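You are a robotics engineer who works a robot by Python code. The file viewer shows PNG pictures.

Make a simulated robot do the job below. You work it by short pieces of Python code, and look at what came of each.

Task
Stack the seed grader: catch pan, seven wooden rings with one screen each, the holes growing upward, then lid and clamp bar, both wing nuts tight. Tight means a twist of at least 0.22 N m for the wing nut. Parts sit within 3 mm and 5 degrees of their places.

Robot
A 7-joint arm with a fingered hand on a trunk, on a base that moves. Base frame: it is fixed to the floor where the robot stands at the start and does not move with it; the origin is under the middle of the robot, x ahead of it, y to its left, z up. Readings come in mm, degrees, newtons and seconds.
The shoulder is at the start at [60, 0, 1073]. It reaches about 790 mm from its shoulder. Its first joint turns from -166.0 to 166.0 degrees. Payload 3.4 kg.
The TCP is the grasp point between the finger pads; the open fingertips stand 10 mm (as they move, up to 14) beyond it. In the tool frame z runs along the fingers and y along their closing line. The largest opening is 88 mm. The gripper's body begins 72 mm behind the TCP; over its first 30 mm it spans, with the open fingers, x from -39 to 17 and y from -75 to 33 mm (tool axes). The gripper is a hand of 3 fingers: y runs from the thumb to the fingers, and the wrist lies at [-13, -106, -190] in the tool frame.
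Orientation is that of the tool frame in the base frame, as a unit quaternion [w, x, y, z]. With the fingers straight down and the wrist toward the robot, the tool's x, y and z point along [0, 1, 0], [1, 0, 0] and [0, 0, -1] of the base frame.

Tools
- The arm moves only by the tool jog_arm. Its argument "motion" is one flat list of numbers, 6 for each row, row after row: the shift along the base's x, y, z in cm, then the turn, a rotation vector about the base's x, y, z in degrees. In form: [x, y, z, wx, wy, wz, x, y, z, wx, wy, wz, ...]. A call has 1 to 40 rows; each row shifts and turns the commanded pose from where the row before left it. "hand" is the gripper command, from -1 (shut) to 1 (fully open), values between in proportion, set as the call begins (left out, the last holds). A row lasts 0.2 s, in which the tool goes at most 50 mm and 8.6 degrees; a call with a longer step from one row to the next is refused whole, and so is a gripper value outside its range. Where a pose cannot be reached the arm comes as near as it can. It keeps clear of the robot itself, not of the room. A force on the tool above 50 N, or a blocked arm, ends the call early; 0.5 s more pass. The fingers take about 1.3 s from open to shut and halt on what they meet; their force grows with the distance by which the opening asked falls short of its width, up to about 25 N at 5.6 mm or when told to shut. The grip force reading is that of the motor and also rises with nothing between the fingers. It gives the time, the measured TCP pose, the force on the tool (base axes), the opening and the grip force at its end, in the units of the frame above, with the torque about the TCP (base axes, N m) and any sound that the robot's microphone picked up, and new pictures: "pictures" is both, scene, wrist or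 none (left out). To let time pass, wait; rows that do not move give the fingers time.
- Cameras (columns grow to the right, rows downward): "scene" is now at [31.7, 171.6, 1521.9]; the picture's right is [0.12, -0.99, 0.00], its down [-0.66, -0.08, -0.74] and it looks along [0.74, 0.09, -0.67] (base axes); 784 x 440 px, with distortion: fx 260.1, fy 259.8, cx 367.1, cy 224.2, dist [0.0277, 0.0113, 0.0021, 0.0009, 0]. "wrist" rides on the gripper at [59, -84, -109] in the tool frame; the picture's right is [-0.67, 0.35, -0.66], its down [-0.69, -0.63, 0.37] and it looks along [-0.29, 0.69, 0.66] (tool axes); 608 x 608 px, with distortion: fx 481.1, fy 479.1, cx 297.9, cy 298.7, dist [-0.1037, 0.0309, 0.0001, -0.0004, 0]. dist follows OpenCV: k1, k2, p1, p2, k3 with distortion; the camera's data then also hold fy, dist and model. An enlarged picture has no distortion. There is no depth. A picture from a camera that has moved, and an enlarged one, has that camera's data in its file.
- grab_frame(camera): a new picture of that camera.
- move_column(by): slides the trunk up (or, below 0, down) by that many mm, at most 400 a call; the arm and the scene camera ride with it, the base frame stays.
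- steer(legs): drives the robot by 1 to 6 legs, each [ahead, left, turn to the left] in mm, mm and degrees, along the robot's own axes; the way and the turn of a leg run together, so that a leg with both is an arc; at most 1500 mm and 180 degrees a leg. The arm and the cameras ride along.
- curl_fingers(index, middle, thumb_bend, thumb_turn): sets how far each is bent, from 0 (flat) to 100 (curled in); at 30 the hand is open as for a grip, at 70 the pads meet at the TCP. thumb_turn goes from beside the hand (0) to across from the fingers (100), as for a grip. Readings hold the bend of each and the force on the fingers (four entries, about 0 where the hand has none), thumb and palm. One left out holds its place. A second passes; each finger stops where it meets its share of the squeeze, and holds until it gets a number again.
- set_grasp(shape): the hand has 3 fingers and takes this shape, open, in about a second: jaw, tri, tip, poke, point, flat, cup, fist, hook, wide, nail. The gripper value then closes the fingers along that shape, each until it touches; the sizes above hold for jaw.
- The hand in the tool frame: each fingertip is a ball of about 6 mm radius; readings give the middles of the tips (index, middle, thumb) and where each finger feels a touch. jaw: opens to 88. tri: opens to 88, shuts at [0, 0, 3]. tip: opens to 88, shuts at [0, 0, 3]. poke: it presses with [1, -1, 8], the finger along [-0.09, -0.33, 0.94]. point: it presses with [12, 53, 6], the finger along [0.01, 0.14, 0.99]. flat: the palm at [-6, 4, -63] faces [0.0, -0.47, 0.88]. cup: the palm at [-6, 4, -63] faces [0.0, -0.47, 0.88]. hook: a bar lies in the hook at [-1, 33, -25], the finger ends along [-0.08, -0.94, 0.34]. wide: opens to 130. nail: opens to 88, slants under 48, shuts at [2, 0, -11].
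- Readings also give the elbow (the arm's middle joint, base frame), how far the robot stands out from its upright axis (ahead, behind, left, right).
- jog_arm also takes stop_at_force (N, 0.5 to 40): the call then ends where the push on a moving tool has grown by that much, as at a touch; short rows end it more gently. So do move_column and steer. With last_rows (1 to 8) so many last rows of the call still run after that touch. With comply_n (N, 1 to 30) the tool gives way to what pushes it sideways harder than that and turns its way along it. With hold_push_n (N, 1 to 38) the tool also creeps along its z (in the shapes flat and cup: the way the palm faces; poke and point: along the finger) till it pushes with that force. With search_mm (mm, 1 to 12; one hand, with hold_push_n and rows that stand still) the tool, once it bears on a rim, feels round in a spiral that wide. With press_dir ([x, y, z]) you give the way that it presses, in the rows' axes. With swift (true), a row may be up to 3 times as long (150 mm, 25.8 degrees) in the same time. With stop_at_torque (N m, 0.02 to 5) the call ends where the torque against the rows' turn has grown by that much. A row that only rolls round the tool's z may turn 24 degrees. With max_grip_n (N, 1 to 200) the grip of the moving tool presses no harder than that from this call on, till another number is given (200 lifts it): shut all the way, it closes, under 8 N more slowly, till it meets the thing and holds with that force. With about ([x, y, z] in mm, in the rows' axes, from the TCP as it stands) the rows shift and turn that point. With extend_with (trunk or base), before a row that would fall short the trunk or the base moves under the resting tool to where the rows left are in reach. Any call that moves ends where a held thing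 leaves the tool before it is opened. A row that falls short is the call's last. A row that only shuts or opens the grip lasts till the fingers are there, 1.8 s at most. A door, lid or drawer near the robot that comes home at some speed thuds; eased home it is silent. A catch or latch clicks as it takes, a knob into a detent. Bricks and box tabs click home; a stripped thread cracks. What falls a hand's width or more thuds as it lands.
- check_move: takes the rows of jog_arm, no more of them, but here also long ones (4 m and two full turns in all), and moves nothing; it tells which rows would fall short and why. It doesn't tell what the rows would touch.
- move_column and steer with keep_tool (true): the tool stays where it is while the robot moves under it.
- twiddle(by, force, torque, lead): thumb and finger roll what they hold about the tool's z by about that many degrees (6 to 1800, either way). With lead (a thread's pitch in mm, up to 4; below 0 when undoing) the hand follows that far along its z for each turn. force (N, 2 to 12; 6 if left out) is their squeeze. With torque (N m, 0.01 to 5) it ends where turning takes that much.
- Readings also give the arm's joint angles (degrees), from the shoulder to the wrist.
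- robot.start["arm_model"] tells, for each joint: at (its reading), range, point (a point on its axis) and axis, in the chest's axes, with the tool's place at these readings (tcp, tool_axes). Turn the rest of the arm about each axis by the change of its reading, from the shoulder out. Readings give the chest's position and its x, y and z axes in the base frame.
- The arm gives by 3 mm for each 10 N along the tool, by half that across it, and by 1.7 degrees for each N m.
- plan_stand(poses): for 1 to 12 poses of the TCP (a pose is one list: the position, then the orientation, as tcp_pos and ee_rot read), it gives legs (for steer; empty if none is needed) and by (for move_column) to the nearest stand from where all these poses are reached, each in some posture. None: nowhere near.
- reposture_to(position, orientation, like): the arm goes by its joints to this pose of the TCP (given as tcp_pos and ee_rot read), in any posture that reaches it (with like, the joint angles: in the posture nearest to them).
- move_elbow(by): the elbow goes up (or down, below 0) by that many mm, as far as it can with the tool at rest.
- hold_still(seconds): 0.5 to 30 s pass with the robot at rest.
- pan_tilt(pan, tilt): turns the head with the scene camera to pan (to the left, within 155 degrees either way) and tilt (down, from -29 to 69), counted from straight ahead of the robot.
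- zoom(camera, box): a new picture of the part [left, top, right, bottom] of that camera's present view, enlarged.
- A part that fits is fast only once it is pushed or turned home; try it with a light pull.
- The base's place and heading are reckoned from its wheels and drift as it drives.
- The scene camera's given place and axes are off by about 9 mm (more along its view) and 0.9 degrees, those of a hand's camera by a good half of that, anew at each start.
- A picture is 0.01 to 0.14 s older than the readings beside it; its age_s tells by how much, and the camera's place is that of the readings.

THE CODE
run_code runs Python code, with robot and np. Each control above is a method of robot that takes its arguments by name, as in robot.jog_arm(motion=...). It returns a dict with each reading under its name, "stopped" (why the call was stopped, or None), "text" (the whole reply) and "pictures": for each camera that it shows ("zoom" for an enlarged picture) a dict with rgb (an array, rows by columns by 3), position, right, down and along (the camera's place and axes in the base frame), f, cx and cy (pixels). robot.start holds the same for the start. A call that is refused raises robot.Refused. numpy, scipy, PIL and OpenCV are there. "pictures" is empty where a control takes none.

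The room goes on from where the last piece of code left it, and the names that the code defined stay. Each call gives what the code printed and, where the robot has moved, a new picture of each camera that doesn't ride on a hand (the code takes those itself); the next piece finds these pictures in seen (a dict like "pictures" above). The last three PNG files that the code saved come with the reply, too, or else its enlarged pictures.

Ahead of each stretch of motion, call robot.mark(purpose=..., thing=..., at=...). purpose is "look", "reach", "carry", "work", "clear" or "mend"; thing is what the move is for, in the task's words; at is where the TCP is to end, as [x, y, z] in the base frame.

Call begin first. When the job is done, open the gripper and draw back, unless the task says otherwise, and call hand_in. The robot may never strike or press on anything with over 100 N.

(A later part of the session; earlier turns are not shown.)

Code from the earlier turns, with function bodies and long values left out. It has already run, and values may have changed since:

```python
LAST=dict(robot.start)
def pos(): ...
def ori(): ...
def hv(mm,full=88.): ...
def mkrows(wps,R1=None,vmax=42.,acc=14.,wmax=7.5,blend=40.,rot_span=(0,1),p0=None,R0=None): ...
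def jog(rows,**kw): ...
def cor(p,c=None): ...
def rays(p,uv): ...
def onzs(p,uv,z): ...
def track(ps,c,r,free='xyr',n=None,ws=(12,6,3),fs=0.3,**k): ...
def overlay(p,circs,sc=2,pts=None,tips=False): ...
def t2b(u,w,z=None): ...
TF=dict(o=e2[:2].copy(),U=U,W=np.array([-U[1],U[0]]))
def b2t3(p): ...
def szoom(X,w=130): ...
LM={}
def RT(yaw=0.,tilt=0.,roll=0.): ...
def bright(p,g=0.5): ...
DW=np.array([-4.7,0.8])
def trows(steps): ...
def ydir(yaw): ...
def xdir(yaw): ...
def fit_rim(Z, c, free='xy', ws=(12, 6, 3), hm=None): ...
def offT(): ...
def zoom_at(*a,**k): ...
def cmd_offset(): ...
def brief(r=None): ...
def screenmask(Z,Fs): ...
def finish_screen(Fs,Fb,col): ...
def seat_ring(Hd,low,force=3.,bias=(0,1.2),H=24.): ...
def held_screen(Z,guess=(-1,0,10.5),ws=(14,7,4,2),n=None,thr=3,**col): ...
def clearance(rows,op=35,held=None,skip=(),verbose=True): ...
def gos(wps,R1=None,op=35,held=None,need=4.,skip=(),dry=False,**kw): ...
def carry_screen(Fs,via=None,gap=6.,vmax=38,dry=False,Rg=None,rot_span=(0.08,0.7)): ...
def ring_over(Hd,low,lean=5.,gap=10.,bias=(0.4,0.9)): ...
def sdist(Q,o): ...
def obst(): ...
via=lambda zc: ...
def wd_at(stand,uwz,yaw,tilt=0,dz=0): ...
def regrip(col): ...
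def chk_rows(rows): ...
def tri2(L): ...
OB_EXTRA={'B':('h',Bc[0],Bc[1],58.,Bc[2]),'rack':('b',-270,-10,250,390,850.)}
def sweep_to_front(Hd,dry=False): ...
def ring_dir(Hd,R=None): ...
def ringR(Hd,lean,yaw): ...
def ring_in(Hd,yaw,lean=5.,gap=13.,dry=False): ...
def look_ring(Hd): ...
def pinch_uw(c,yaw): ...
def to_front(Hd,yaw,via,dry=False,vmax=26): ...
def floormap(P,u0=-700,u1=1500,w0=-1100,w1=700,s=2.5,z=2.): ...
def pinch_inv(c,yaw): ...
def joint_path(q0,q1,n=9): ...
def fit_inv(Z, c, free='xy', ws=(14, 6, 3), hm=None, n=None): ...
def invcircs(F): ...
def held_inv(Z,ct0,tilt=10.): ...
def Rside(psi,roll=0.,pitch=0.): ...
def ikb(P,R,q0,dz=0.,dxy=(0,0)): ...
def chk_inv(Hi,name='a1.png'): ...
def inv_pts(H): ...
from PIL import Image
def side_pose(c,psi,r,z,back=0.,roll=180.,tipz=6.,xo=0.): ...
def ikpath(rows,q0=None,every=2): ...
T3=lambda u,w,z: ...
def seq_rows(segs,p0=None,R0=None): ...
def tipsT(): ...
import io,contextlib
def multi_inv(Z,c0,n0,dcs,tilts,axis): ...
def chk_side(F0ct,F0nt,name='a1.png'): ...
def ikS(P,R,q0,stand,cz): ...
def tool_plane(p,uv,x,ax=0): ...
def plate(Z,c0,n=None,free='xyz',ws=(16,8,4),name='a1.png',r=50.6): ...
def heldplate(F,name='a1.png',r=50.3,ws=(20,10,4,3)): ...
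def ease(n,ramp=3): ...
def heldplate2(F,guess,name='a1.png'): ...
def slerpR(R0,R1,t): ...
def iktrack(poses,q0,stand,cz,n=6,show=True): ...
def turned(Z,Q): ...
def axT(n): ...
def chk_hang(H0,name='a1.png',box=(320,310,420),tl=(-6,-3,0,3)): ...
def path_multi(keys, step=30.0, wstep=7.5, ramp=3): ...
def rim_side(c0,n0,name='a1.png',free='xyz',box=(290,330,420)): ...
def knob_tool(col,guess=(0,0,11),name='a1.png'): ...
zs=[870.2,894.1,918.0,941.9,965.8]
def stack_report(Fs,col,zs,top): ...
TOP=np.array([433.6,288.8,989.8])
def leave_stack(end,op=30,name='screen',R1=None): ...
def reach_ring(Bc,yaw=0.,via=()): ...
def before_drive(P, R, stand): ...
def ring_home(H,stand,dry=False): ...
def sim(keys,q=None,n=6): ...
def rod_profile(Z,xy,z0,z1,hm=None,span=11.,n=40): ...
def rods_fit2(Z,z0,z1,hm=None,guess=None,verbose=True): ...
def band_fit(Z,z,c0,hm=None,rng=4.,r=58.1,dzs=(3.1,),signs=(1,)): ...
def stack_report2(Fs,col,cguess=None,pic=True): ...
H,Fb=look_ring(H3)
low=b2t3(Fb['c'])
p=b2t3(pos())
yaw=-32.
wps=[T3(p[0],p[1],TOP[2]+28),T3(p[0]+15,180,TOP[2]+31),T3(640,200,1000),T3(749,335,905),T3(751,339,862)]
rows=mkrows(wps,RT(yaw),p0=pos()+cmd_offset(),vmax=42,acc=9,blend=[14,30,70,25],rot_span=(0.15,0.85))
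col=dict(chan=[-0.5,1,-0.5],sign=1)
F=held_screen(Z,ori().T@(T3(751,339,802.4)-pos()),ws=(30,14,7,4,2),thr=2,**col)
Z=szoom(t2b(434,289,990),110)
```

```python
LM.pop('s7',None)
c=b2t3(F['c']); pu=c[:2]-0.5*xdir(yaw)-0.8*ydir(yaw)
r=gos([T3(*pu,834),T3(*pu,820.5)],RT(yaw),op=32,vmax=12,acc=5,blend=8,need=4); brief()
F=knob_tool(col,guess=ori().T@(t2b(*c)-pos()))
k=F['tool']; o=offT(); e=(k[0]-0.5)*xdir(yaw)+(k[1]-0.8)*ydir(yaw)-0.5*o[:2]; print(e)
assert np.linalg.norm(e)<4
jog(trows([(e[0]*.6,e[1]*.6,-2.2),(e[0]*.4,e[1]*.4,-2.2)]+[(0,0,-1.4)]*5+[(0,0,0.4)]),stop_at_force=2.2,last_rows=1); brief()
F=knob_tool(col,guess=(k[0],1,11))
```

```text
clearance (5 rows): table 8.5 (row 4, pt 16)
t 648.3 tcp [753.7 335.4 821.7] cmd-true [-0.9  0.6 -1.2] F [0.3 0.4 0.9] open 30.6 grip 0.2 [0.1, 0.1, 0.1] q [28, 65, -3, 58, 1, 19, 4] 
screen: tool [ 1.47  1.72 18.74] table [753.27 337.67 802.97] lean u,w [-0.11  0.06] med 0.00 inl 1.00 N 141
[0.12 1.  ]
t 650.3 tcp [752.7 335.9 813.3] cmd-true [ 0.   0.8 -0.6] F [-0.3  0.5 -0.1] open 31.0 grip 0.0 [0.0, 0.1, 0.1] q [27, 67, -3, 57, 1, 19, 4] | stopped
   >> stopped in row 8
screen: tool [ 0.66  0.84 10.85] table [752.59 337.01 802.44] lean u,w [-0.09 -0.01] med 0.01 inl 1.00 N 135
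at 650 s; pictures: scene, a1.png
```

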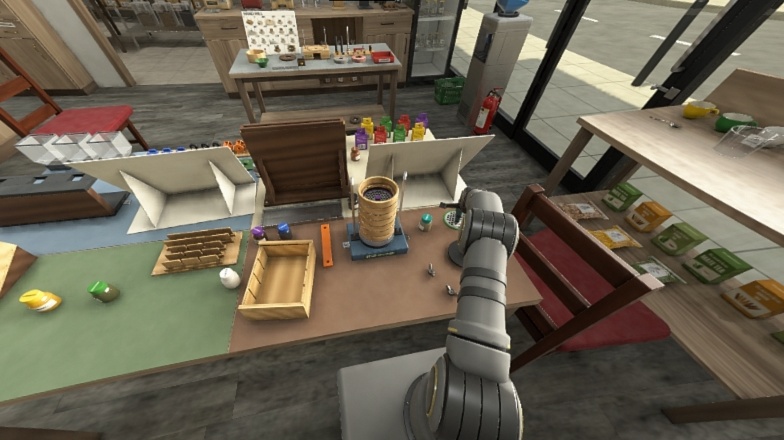

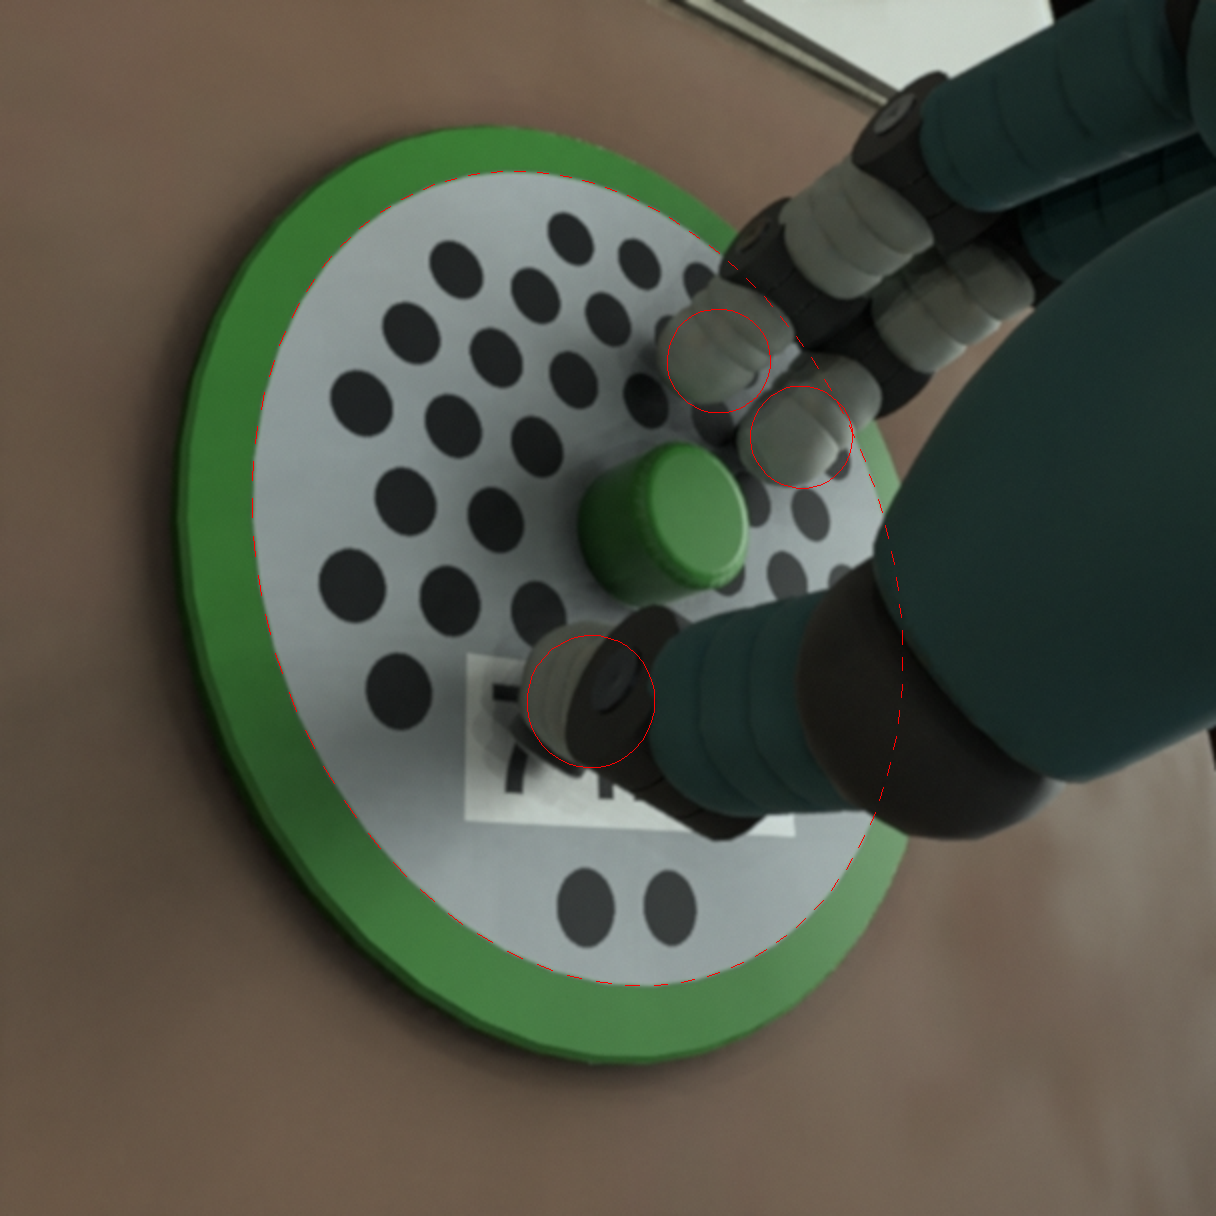

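```python
jog(trows([(0,0,0.3),(0,0,0.3),(0,0,0),(0,0,0)]),hand=-1,max_grip_n=8); brief(); print(LAST['fingertips'])
F=knob_tool(col,guess=(0,1,11))
robot.mark(purpose='carry',thing='7 mm screen',at=[float(x) for x in T3(434,290,1031)])
if -1.6<F['tool'][0]<1.4 and LAST['grip_width']>4:
    jog(trows([(0,0,3),(0,0,6),(0,0,8),(0,0,6)])); brief(); print(LAST['fingertips'])
    Fs=knob_tool(col,guess=F['tool'],name='a1.png')
```

```text
t 652.2 tcp [752.1 337.  813.4] cmd-true [ 0.6 -0.2 -0.2] F [ 0.4  0.2 -1.2] open 9.8 grip 5.5 [2.9, 1.9, 4.7] q [27, 67, -3, 58, 1, 19, 4] 
   >> mean force: [-0.25, -0.02, -0.41] / touch: [[3.3, 6.8, 3.9], [-6.8, 7.6, 3.2], [0.0, -7.0, 1.9]]
[[4.8, 9.9, 4.0], [-9.0, 10.7, 3.4], [0.5, -11.6, 2.0]]
screen: tool [-0.74  1.09 11.39] table [753.27 337.59 802.01] lean u,w [-0.04  0.1 ] med 0.00 inl 1.00 N 135
t 653.6 tcp [753.1 336.4 837.9] cmd-true [-0.4  0.4 -1.7] F [-0.2  0.1  0. ] open 9.8 grip 6.0 [2.7, 1.9, 4.5] q [27, 64, -3, 59, 1, 21, 4] 
   >> touch: [[1.8, 7.4, 2.8], [-7.1, 6.8, 2.6], [-0.2, -7.5, 2.2]]
[[4.8, 9.9, 4.0], [-9.0, 10.7, 3.4], [0.5, -11.6, 2.0]]
screen: tool [-0.97  0.91 11.39] table [754.33 336.67 826.52] lean u,w [-0.82  2.32] med 0.00 inl 1.00 N 136
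at 654 s; pictures: scene, a1.png
```

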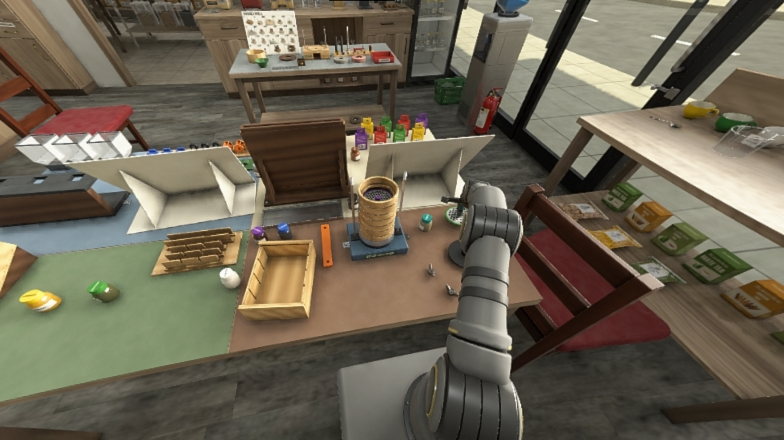

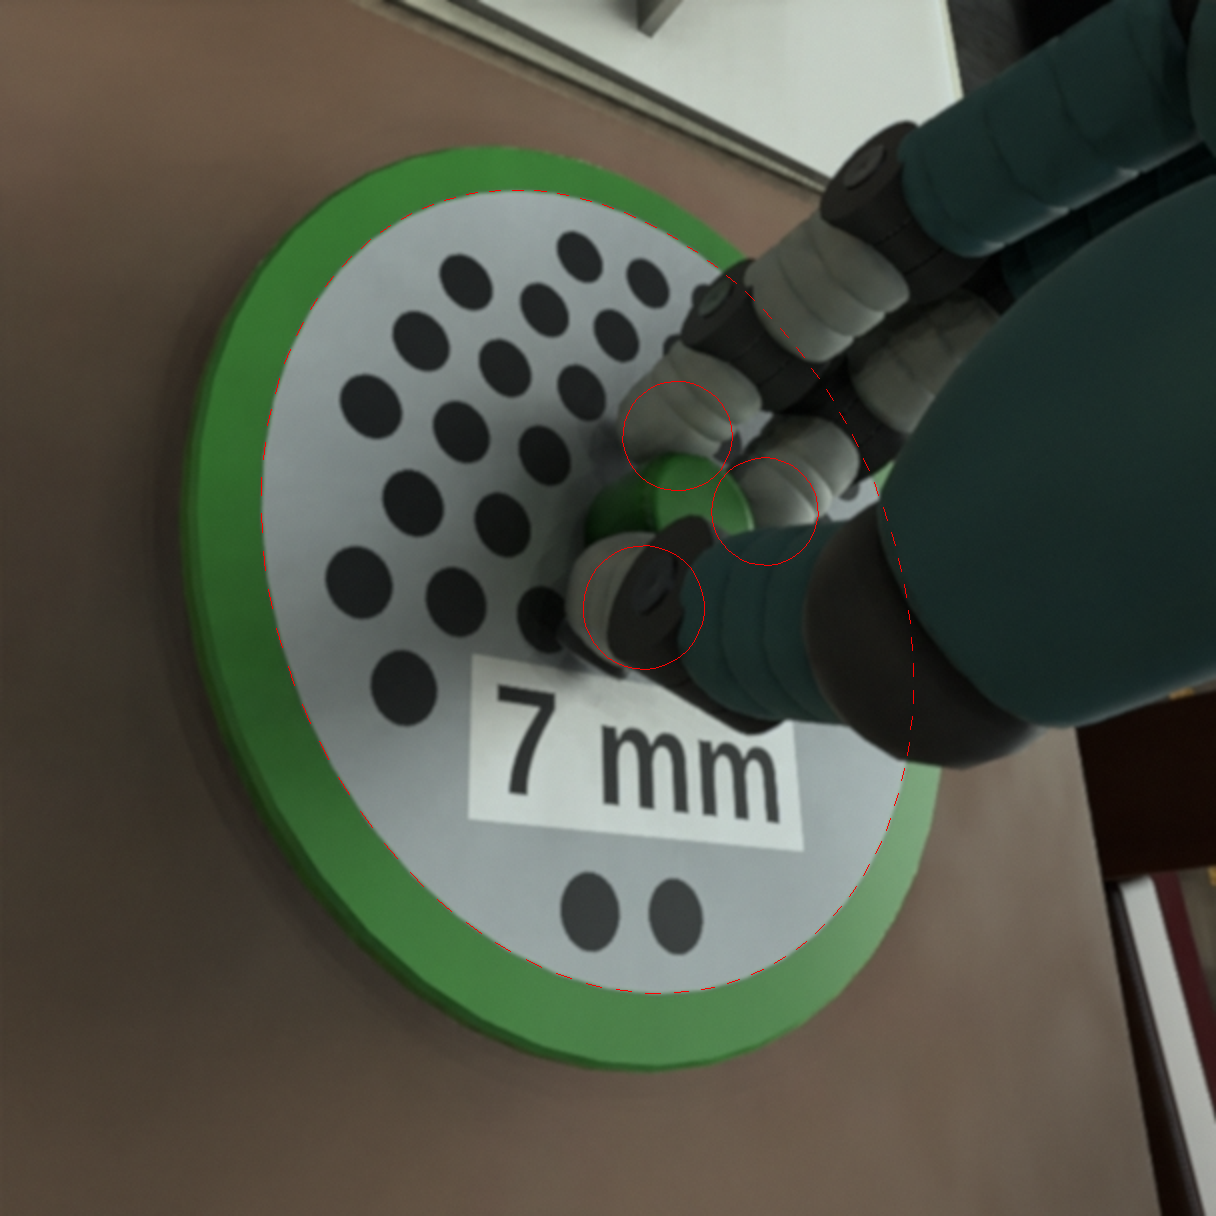

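```python
via=lambda zc:[(738,290,905),(620,175,1005),(450,160,zc-6),(434,220,zc)]
rows=carry_screen(Fs,via=via,gap=8.,vmax=28,dry=True,rot_span=(0.1,0.7)); ikpath(rows,every=4)
carry_screen(Fs,via=via,gap=8.,vmax=28,rot_span=(0.1,0.7)); brief(); print(LAST['fingertips'])
def look_screen2(Fs,col):
    Z=zoom_at('wrist',240,400,420); F=held_screen(Z,Fs['tool'],thr=2,**col); hm=screenmask(Z,F); best=None
    with contextlib.redirect_stdout(io.StringIO()):
        for d in [(a,b) for a in (-2,-1,0,1,2) for b in (-2,-1,0,1,2)]:
            try: F_=fit_rim(Z,t2b(TOP[0]+d[0],TOP[1]+d[1],TOP[2]),ws=(3,2),hm=hm)
            except Exception: continue
            if best is None or F_['N']*F_['inl']>best['N']*best['inl']: best=F_
    Fb=best; print('rim',b2t3(Fb['c']),Fb['N'],Fb['inl']); overlay(bright(Z,.7),[F,Fb,(Fb['c'],57.8)],pts=Fb['pts']).save('a1.png'); return F,Fb
Fs,Fb=look_screen2(Fs,col)
```

```text
clearance (25 rows): stack 8.1 (row 24, pt 80), rodR 19.2 (row 24, pt 61), rodL 19.8 (row 24, pt 43), table 20.2 (row 0, pt 111)
every row is in reach
wrist distance 326.0 528.0
0 [752. 334. 840.] [27, 62, -3, 61, 1, 20, 4] err 0.0 wrist [ 708.  237. 1030.] elbow [ 570.   -6. 1170.]
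4 [733. 287. 905.] [31, 43, 1, 82, 1, 18, -1] err 0.0 wrist [ 694.  188. 1095.] elbow [ 560.  -50. 1246.]
8 [668. 222. 964.] [44, 21, 16, 107, 6, 17, -15] err 0.0 wrist [ 648.  115. 1153.] elbow [ 536. -129. 1311.]
12 [ 589.  172. 1016.] [57, 0, 32, 122, 27, 24, -36] err 0.0 wrist [ 590.   62. 1204.] elbow [ 473. -194. 1340.]
16 [ 487.  163. 1053.] [50, -13, 36, 126, 34, 31, -35] err 0.0 wrist [ 507.   53. 1240.] elbow [ 421. -231. 1339.]
20 [ 434.  237. 1073.] [57, 6, 60, 107, -9, 31, 8] err 0.0 wrist [ 454.  126. 1259.] elbow [ 480. -176. 1336.]
24 [ 434.  289. 1059.] [41, 21, 51, 95, -29, 34, 22] err 0.0 wrist [ 454.  178. 1245.] elbow [ 514. -121. 1313.]
clearance (25 rows): stack 8.1 (row 24, pt 80), rodR 19.2 (row 24, pt 61), rodL 19.8 (row 24, pt 43), table 20.2 (row 0, pt 111)
t 659.2 tcp [ 432.4  290.  1059.5] cmd-true [ 1.4 -1.3 -0.7] F [ 0.   0.8 -0.3] open 9.2 grip 5.2 [3.0, 2.5, 4.4] q [41, 21, 50, 95, -29, 34, 21] 
   >> touch: [[1.4, 7.4, 2.8], [-7.1, 6.7, 3.0], [-0.4, -7.5, 2.9]]
[[5.8, 10.3, 2.9], [-9.0, 10.7, 3.4], [-0.6, -12.1, 3.0]]
screen: tool [-1.14  0.77 11.47] table [ 433.1   291.12 1048.05] lean u,w [ 2.45 -1.34] med 0.00 inl 1.00 N 138
rim [ 434.27  290.93 1037.5 ] 66 1.0
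at 659 s; pictures: scene, a1.png
```

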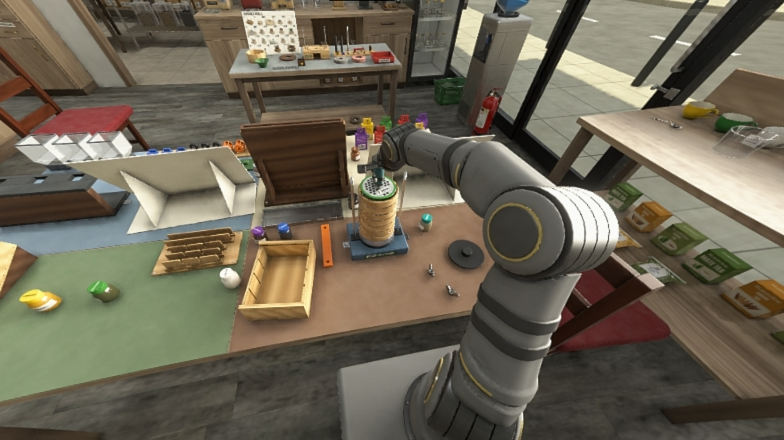

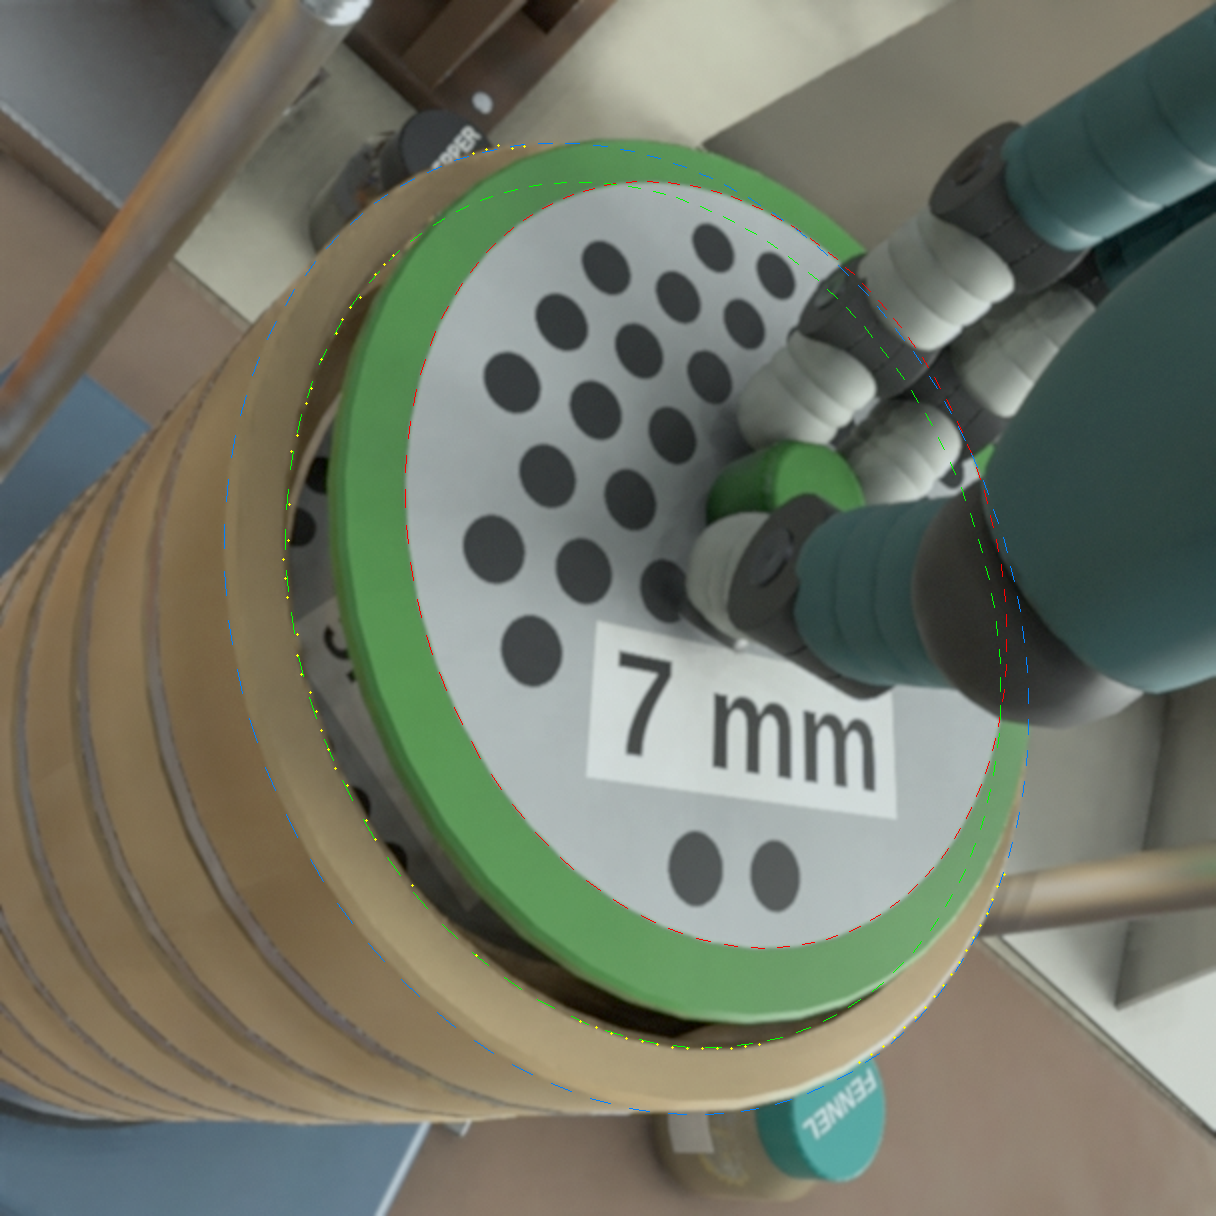

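```python
ZLID=szoom(T3(717,184,810),100); ZNA=szoom(T3(585,135,810),45); ZNB=szoom(T3(621,59,810),45); TF_L=dict(TF)
Fs,Fb=finish_screen(Fs,Fb,col)
Fs,Fb,ax=stack_report2(Fs,col)
Image.fromarray(ZLID['rgb']).save('a3.png')
```

```text
t 662.5 tcp [ 432.9  288.7 1031.8] cmd-true [ 1.2  0.8 -2. ] F [ 0.2 -0.2  0.2] open 11.1 grip 6.9 [3.4, 2.8, 5.6] q [39, 23, 47, 98, -32, 29, 24] | stopped
   >> touch: [[2.7, 5.7, 3.1], [-6.9, 7.4, 2.5], [0.3, -7.1, 1.8]] / stopped in row 13
expected z 1031.0
screen: tool [-1.33  0.78 10.73] table [ 433.79  289.74 1021.08] lean u,w [-0.02  0.09] med 0.01 inl 1.00 N 94
rim [ 434.59  290.31 1037.5 ] med 0.06 inl 0.87 N 62
below the rim by 16.4
 rod -1 offset -0.60 width 8.00 dir [-0.98 -0.2 ]
 rod 1 offset -0.30 width 7.40 dir [-0.58  0.81]
axis by rods [434.5  289.86]
screen: tool [-1.27  0.71 10.62] table [ 433.73  289.67 1021.19] lean u,w [-0.01  0.05] med 0.00 inl 1.00 N 92
screen [-0.8 -0.2] rim [-0.  -0.5] 111 bands [[-0.3, -1.2], [-1.2, -1.4], [-1.1, -1.4], [-0.4, -1.5], [0.1, -1.0], [0.3, -0.2], [0.4, 0.1]]
at 663 s; pictures: scene, a2.png, a1.png, a3.png
```

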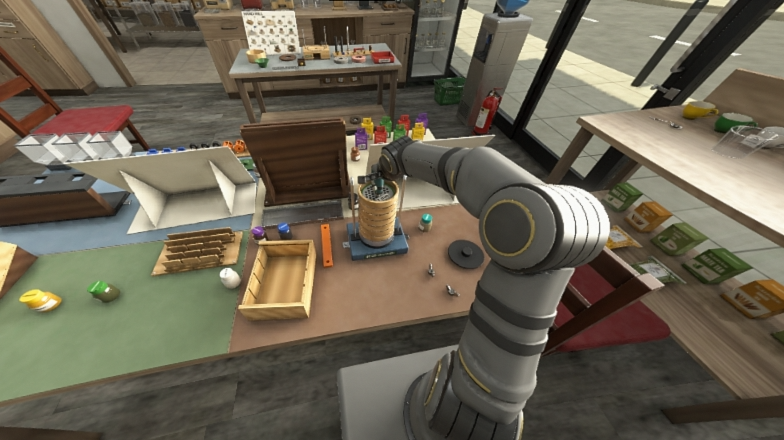

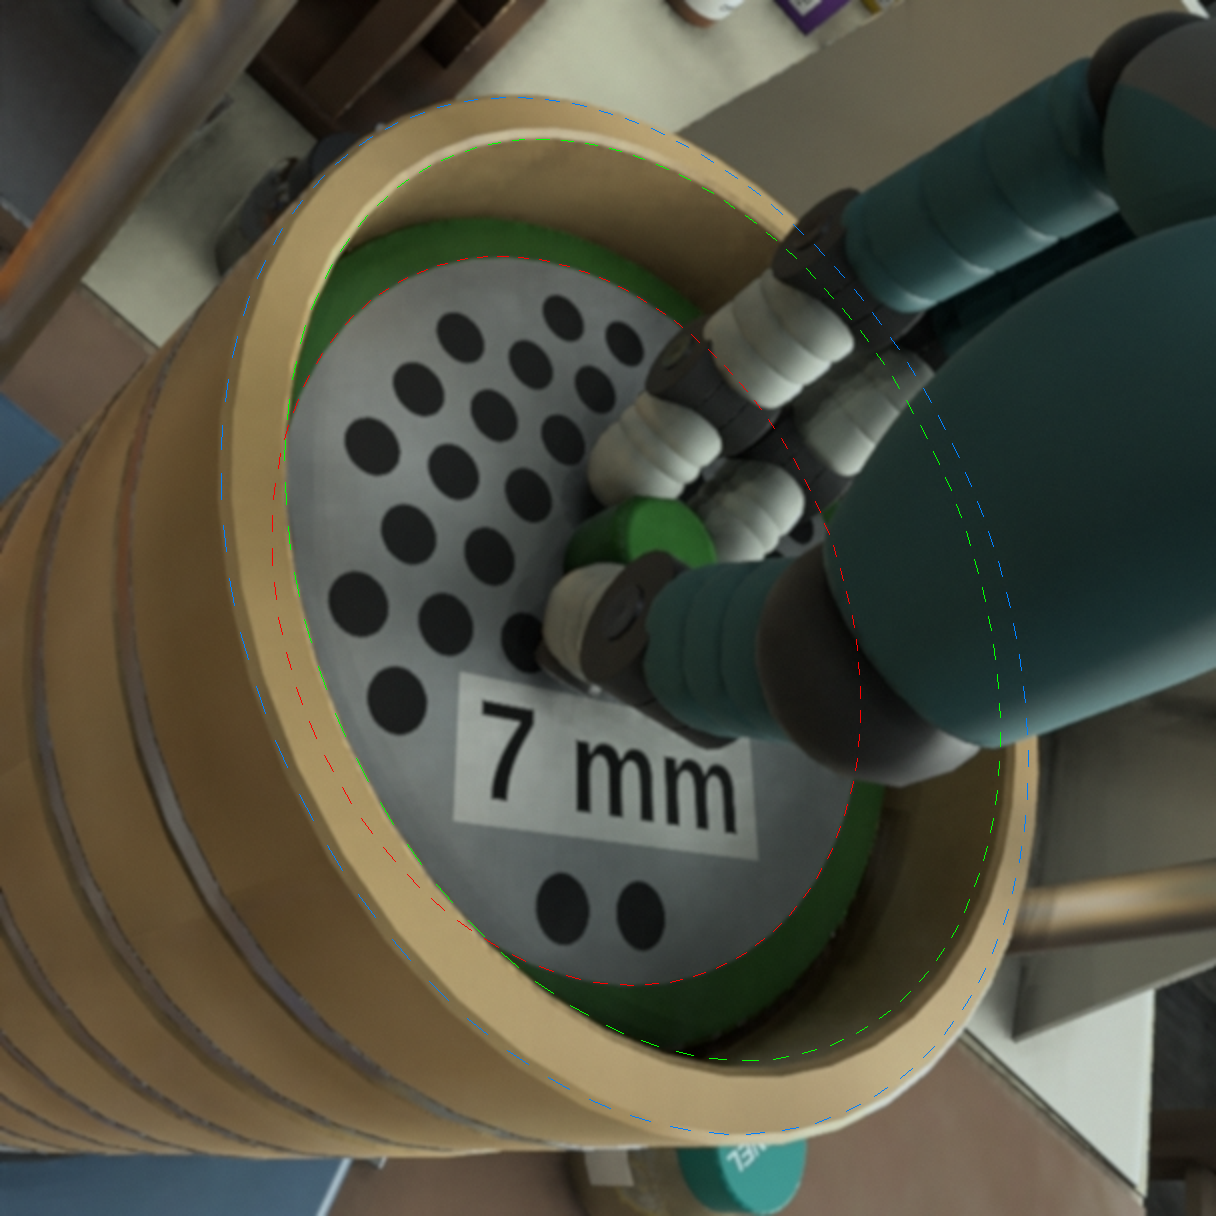

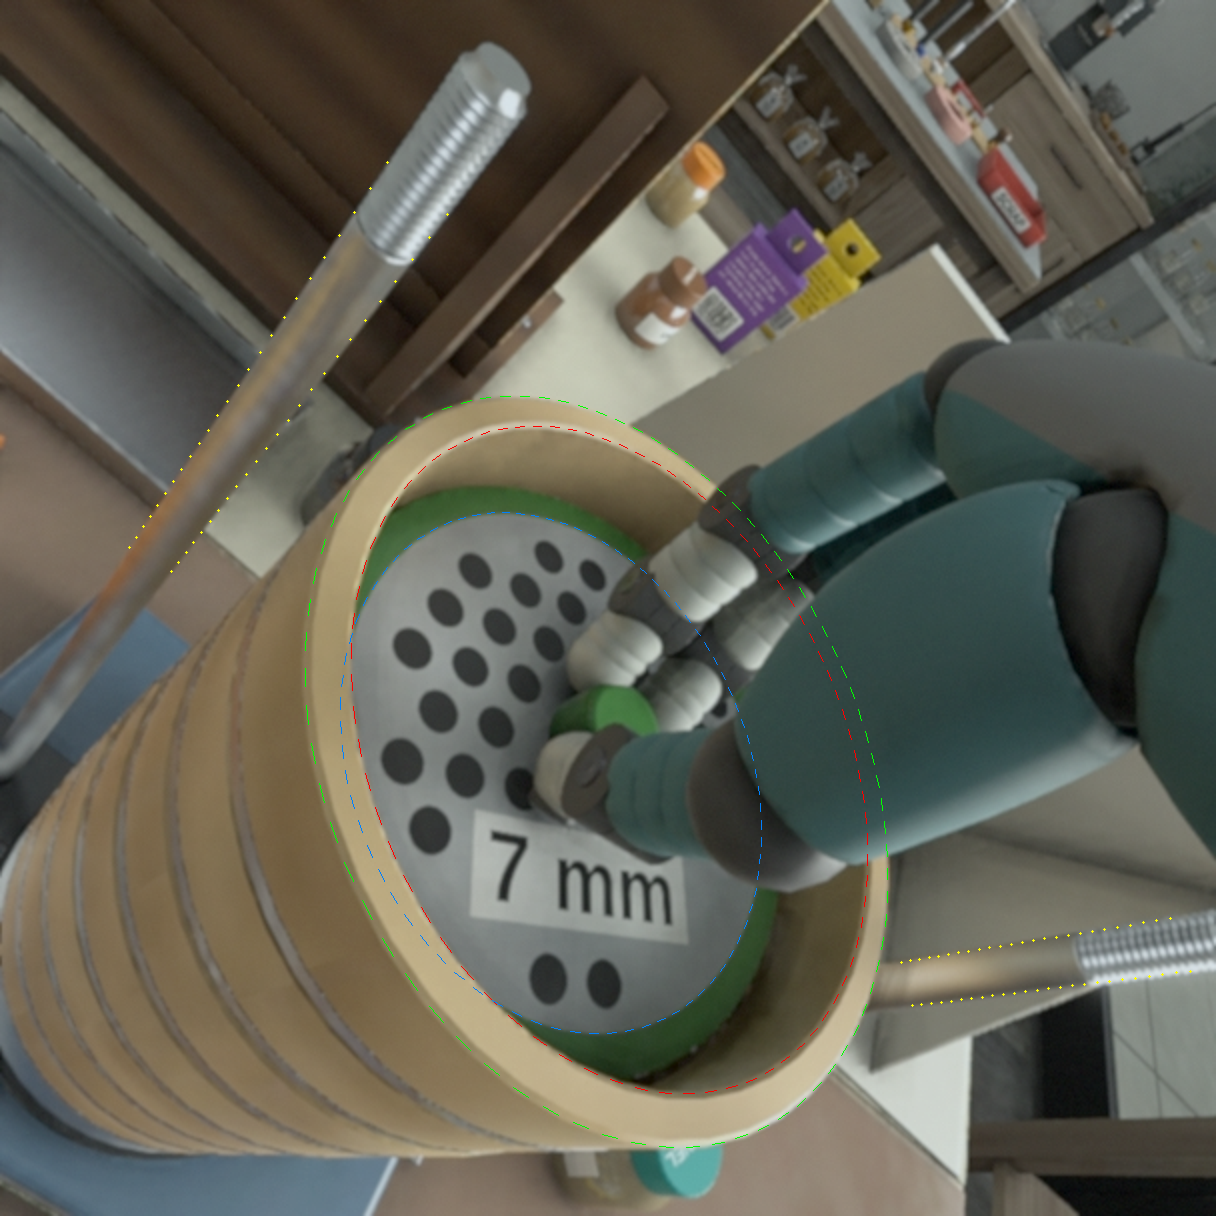

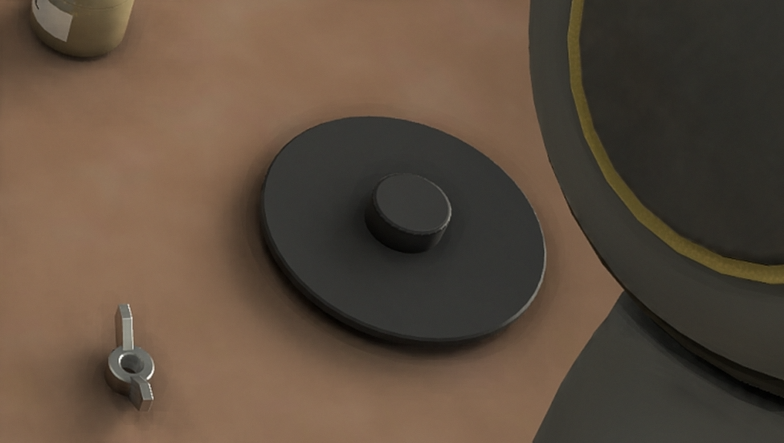

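```python
k0=onzs(cor(ZLID),np.array([[412,203.]]),824.)[0]; print(b2t3(k0))
Fk=track([ZLID],k0,15.,free='xyr',ws=(5,3,2),thr=1); print(b2t3(Fk['c']),Fk['r'],Fk['med'],Fk['N'])
Fd=track([ZLID],np.r_[Fk['c'][:2],810.],58.,free='zr',ws=(8,4,2),thr=1); print(b2t3(Fd['c']),Fd['r'],Fd['med'],Fd['N'])
overlay(bright(ZLID,.6),[Fk,Fd]).save('a1.png')
Zt=zoom_at('wrist',225,75,110); Image.fromarray(Zt['rgb']).save('a2.png')
```

```text
[720.91 181.45 824.  ]
[721.55 181.29 824.  ] 15.223070995541107 0.15085438219259384 168
[721.55 181.29 809.81] 57.45021465205678 0.22698658743228806 136
at 663 s; pictures: a1.png, a2.png
```

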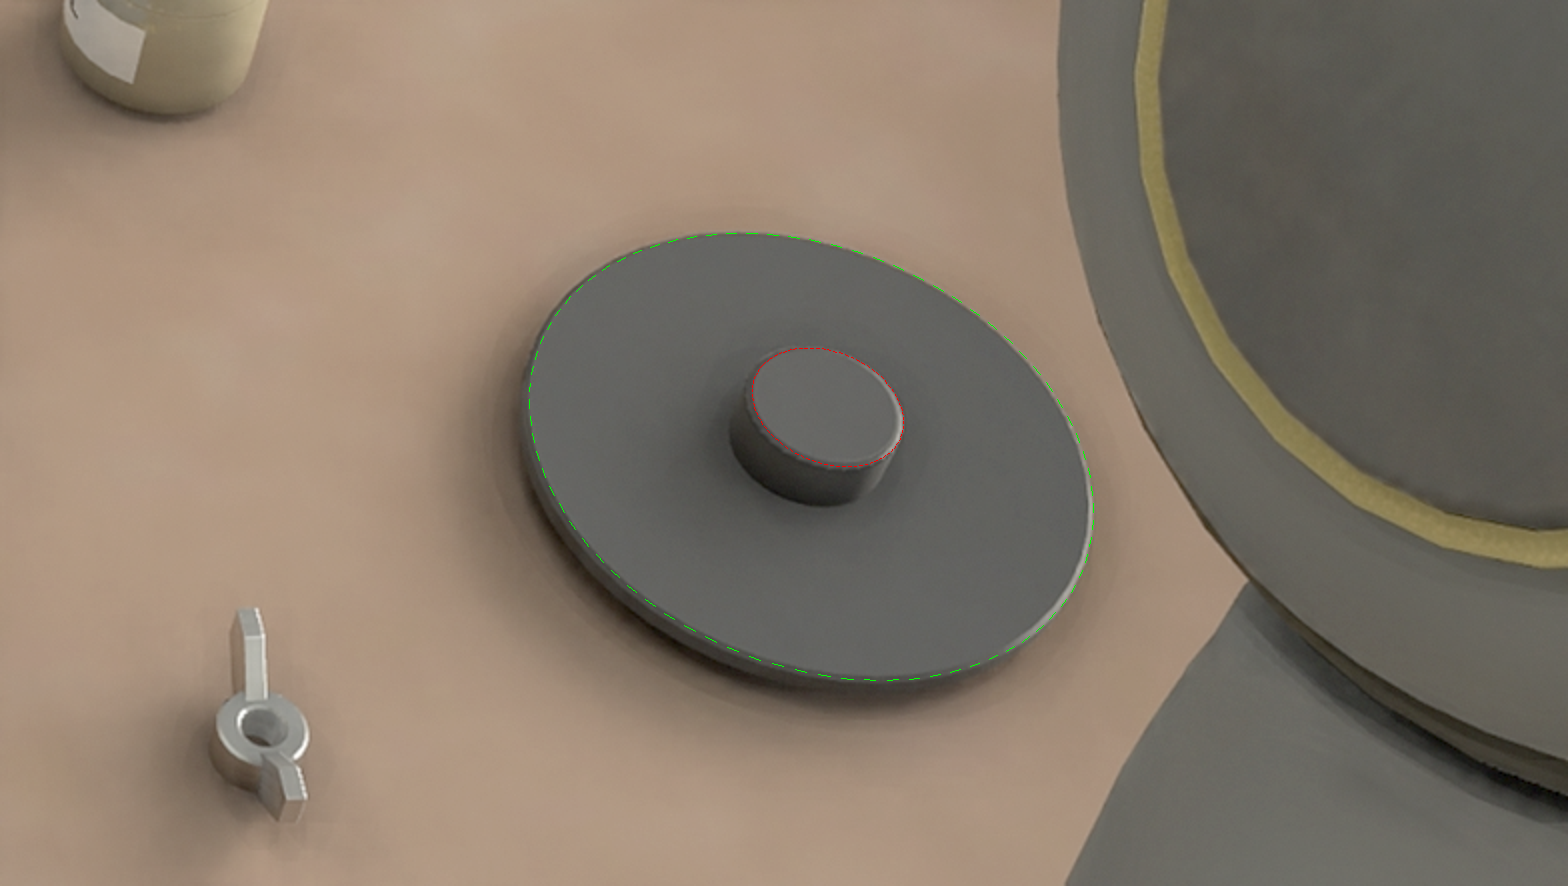

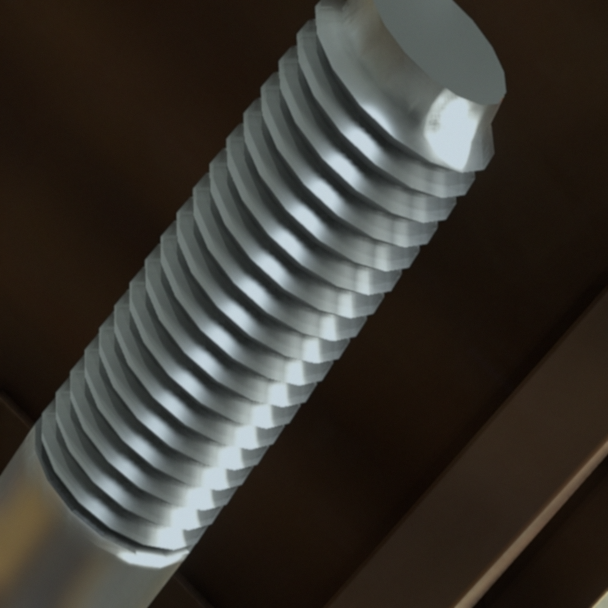

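```python
def z_on_rod(Z,uv,xy):
    o,d=rays(cor(Z),np.array(uv,float)); t=((np.asarray(xy)[:2]-o[:2])@d[:,:2].T)/(d[:,:2]**2).sum(1); return o[2]+t*d[:,2]
xyL=t2b(ax[0]-74.1,ax[1]); print('rod top',z_on_rod(Zt,[[441,42]],xyL),'thread start',z_on_rod(Zt,[[405,88]],xyL),'thread end',z_on_rod(Zt,[[113,490]],xyL),'screen z',Fs['c'][2])
cL=np.array([721.3,181.3])+DW; yaw=-25.
OB_EXTRA['lid']=('c',cL[0],cL[1],58,809.8); OB_EXTRA['knob']=('c',cL[0],cL[1],16,824.)
pu=cL+1.0*xdir(yaw)-0.3*ydir(yaw); p=b2t3(pos())
wps=[T3(p[0],p[1],TOP[2]+28),T3(p[0]+12,185,TOP[2]+31),T3(640,165,985),T3(*pu,885),T3(*pu,838)]
kw=dict(op=48,skip=('stack',),vmax=42,acc=9,blend=[14,30,60,30],rot_span=(0.2,0.85))
rows=gos(wps,RT(yaw),dry=True,**kw); ikpath(rows,every=3)
```

```text
rod top [1089.32] thread start [1087.1] thread end [1064.85] screen z 1021.1854486539568
clearance (17 rows): knob 9.6 (row 16, pt 16), lid 16.7 (row 16, pt 16)
every row is in reach
wrist distance 331.0 433.0
0 [ 434.  289. 1036.] [39, 22, 47, 98, -31, 30, 24] err 0.0 wrist [ 453.  178. 1222.] elbow [ 513. -115. 1311.]
3 [ 438.  245. 1067.] [54, 9, 58, 106, -14, 30, 12] err 0.0 wrist [ 457.  133. 1253.] elbow [ 489. -167. 1333.]
6 [ 507.  179. 1042.] [62, -9, 48, 123, 25, 26, -22] err 0.0 wrist [ 511.   68. 1229.] elbow [ 429. -213. 1340.]
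9 [615. 169. 993.] [67, 4, 41, 123, 14, 17, -22] err 0.0 wrist [ 600.   61. 1181.] elbow [ 491. -187. 1337.]
12 [698. 178. 909.] [52, 24, 19, 115, -7, 6, -4] err 0.0 wrist [ 664.   77. 1098.] elbow [ 557. -132. 1304.]
15 [716. 182. 844.] [50, 36, 15, 111, -9, -2, -6] err 0.0 wrist [ 682.   81. 1034.] elbow [ 589. -101. 1270.]
16 [716. 182. 838.] [49, 37, 14, 111, -9, -3, -6] err 0.0 wrist [ 682.   81. 1028.] elbow [ 591.  -99. 1267.]
at 663 s; pictures: scene
```

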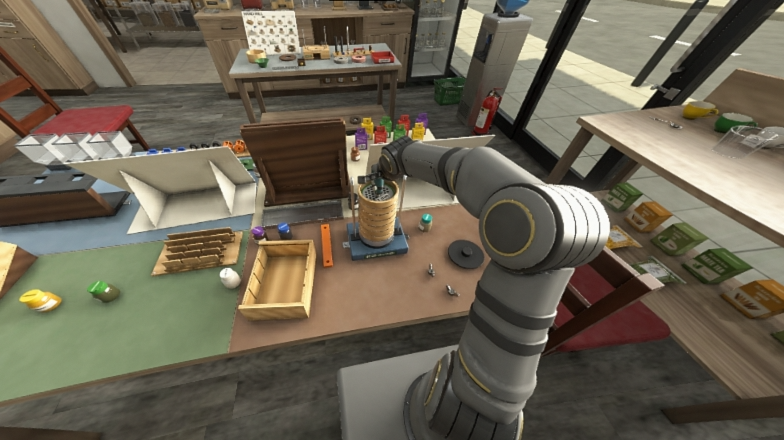

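```python
robot.mark(purpose='clear',thing='7 mm screen',at=[float(x) for x in T3(p[0],p[1],TOP[2]+28)])
jog([[0]*6]*2,hand=hv(48,130)); brief()
robot.mark(purpose='reach',thing='lid',at=[float(x) for x in T3(*pu,821)])
gos(wps,RT(yaw),**kw); brief(); print(LAST['fingertips'])
Z=zoom_at('wrist',270,390,430)
Fd=track([Z],T3(*cL,809.8),57.5,free='xy',ws=(16,8,4,2),thr=2); print(b2t3(Fd['c']),Fd['r'],Fd['med'],Fd['N'])
overlay(bright(Z,.6),[Fd,(np.r_[Fd['c'][:2],824.],15.2),(np.r_[Fd['c'][:2],810.],16)],tips=True).save('a1.png')
Zs=szoom(t2b(434,289,1020),90); Image.fromarray(Zs['rgb']).save('a2.png')
```

```text
t 664.9 tcp [ 432.8  288.7 1032. ] cmd-true [ 1.3  0.7 -2. ] F [-0.2  0.1 -0.1] open 47.1 grip 0.0 [0.1, 0.0, 0.8] q [39, 23, 47, 98, -32, 29, 24] 
   >> mean force: [-0.07, 0.05, 0.64] / touch: [-, -, [3.4, -33.0, 9.8]]
clearance (17 rows): knob 9.6 (row 16, pt 16), lid 16.7 (row 16, pt 16)
t 668.7 tcp [718.3 184.1 838.8] cmd-true [-2.9 -1.6 -0.8] F [ 0.2  0.1 -0.2] open 47.4 grip 0.0 [0.0, 0.1, 0.0] q [51, 38, 16, 110, -5, -2, -11] 
[[5.2, 30.7, 3.6], [-8.5, 30.1, 3.9], [0.3, -30.1, 1.3]]
[716.51 182.58 809.8 ] 57.5 0.12767036411260516 65
at 669 s; pictures: scene, a1.png, a2.png
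```

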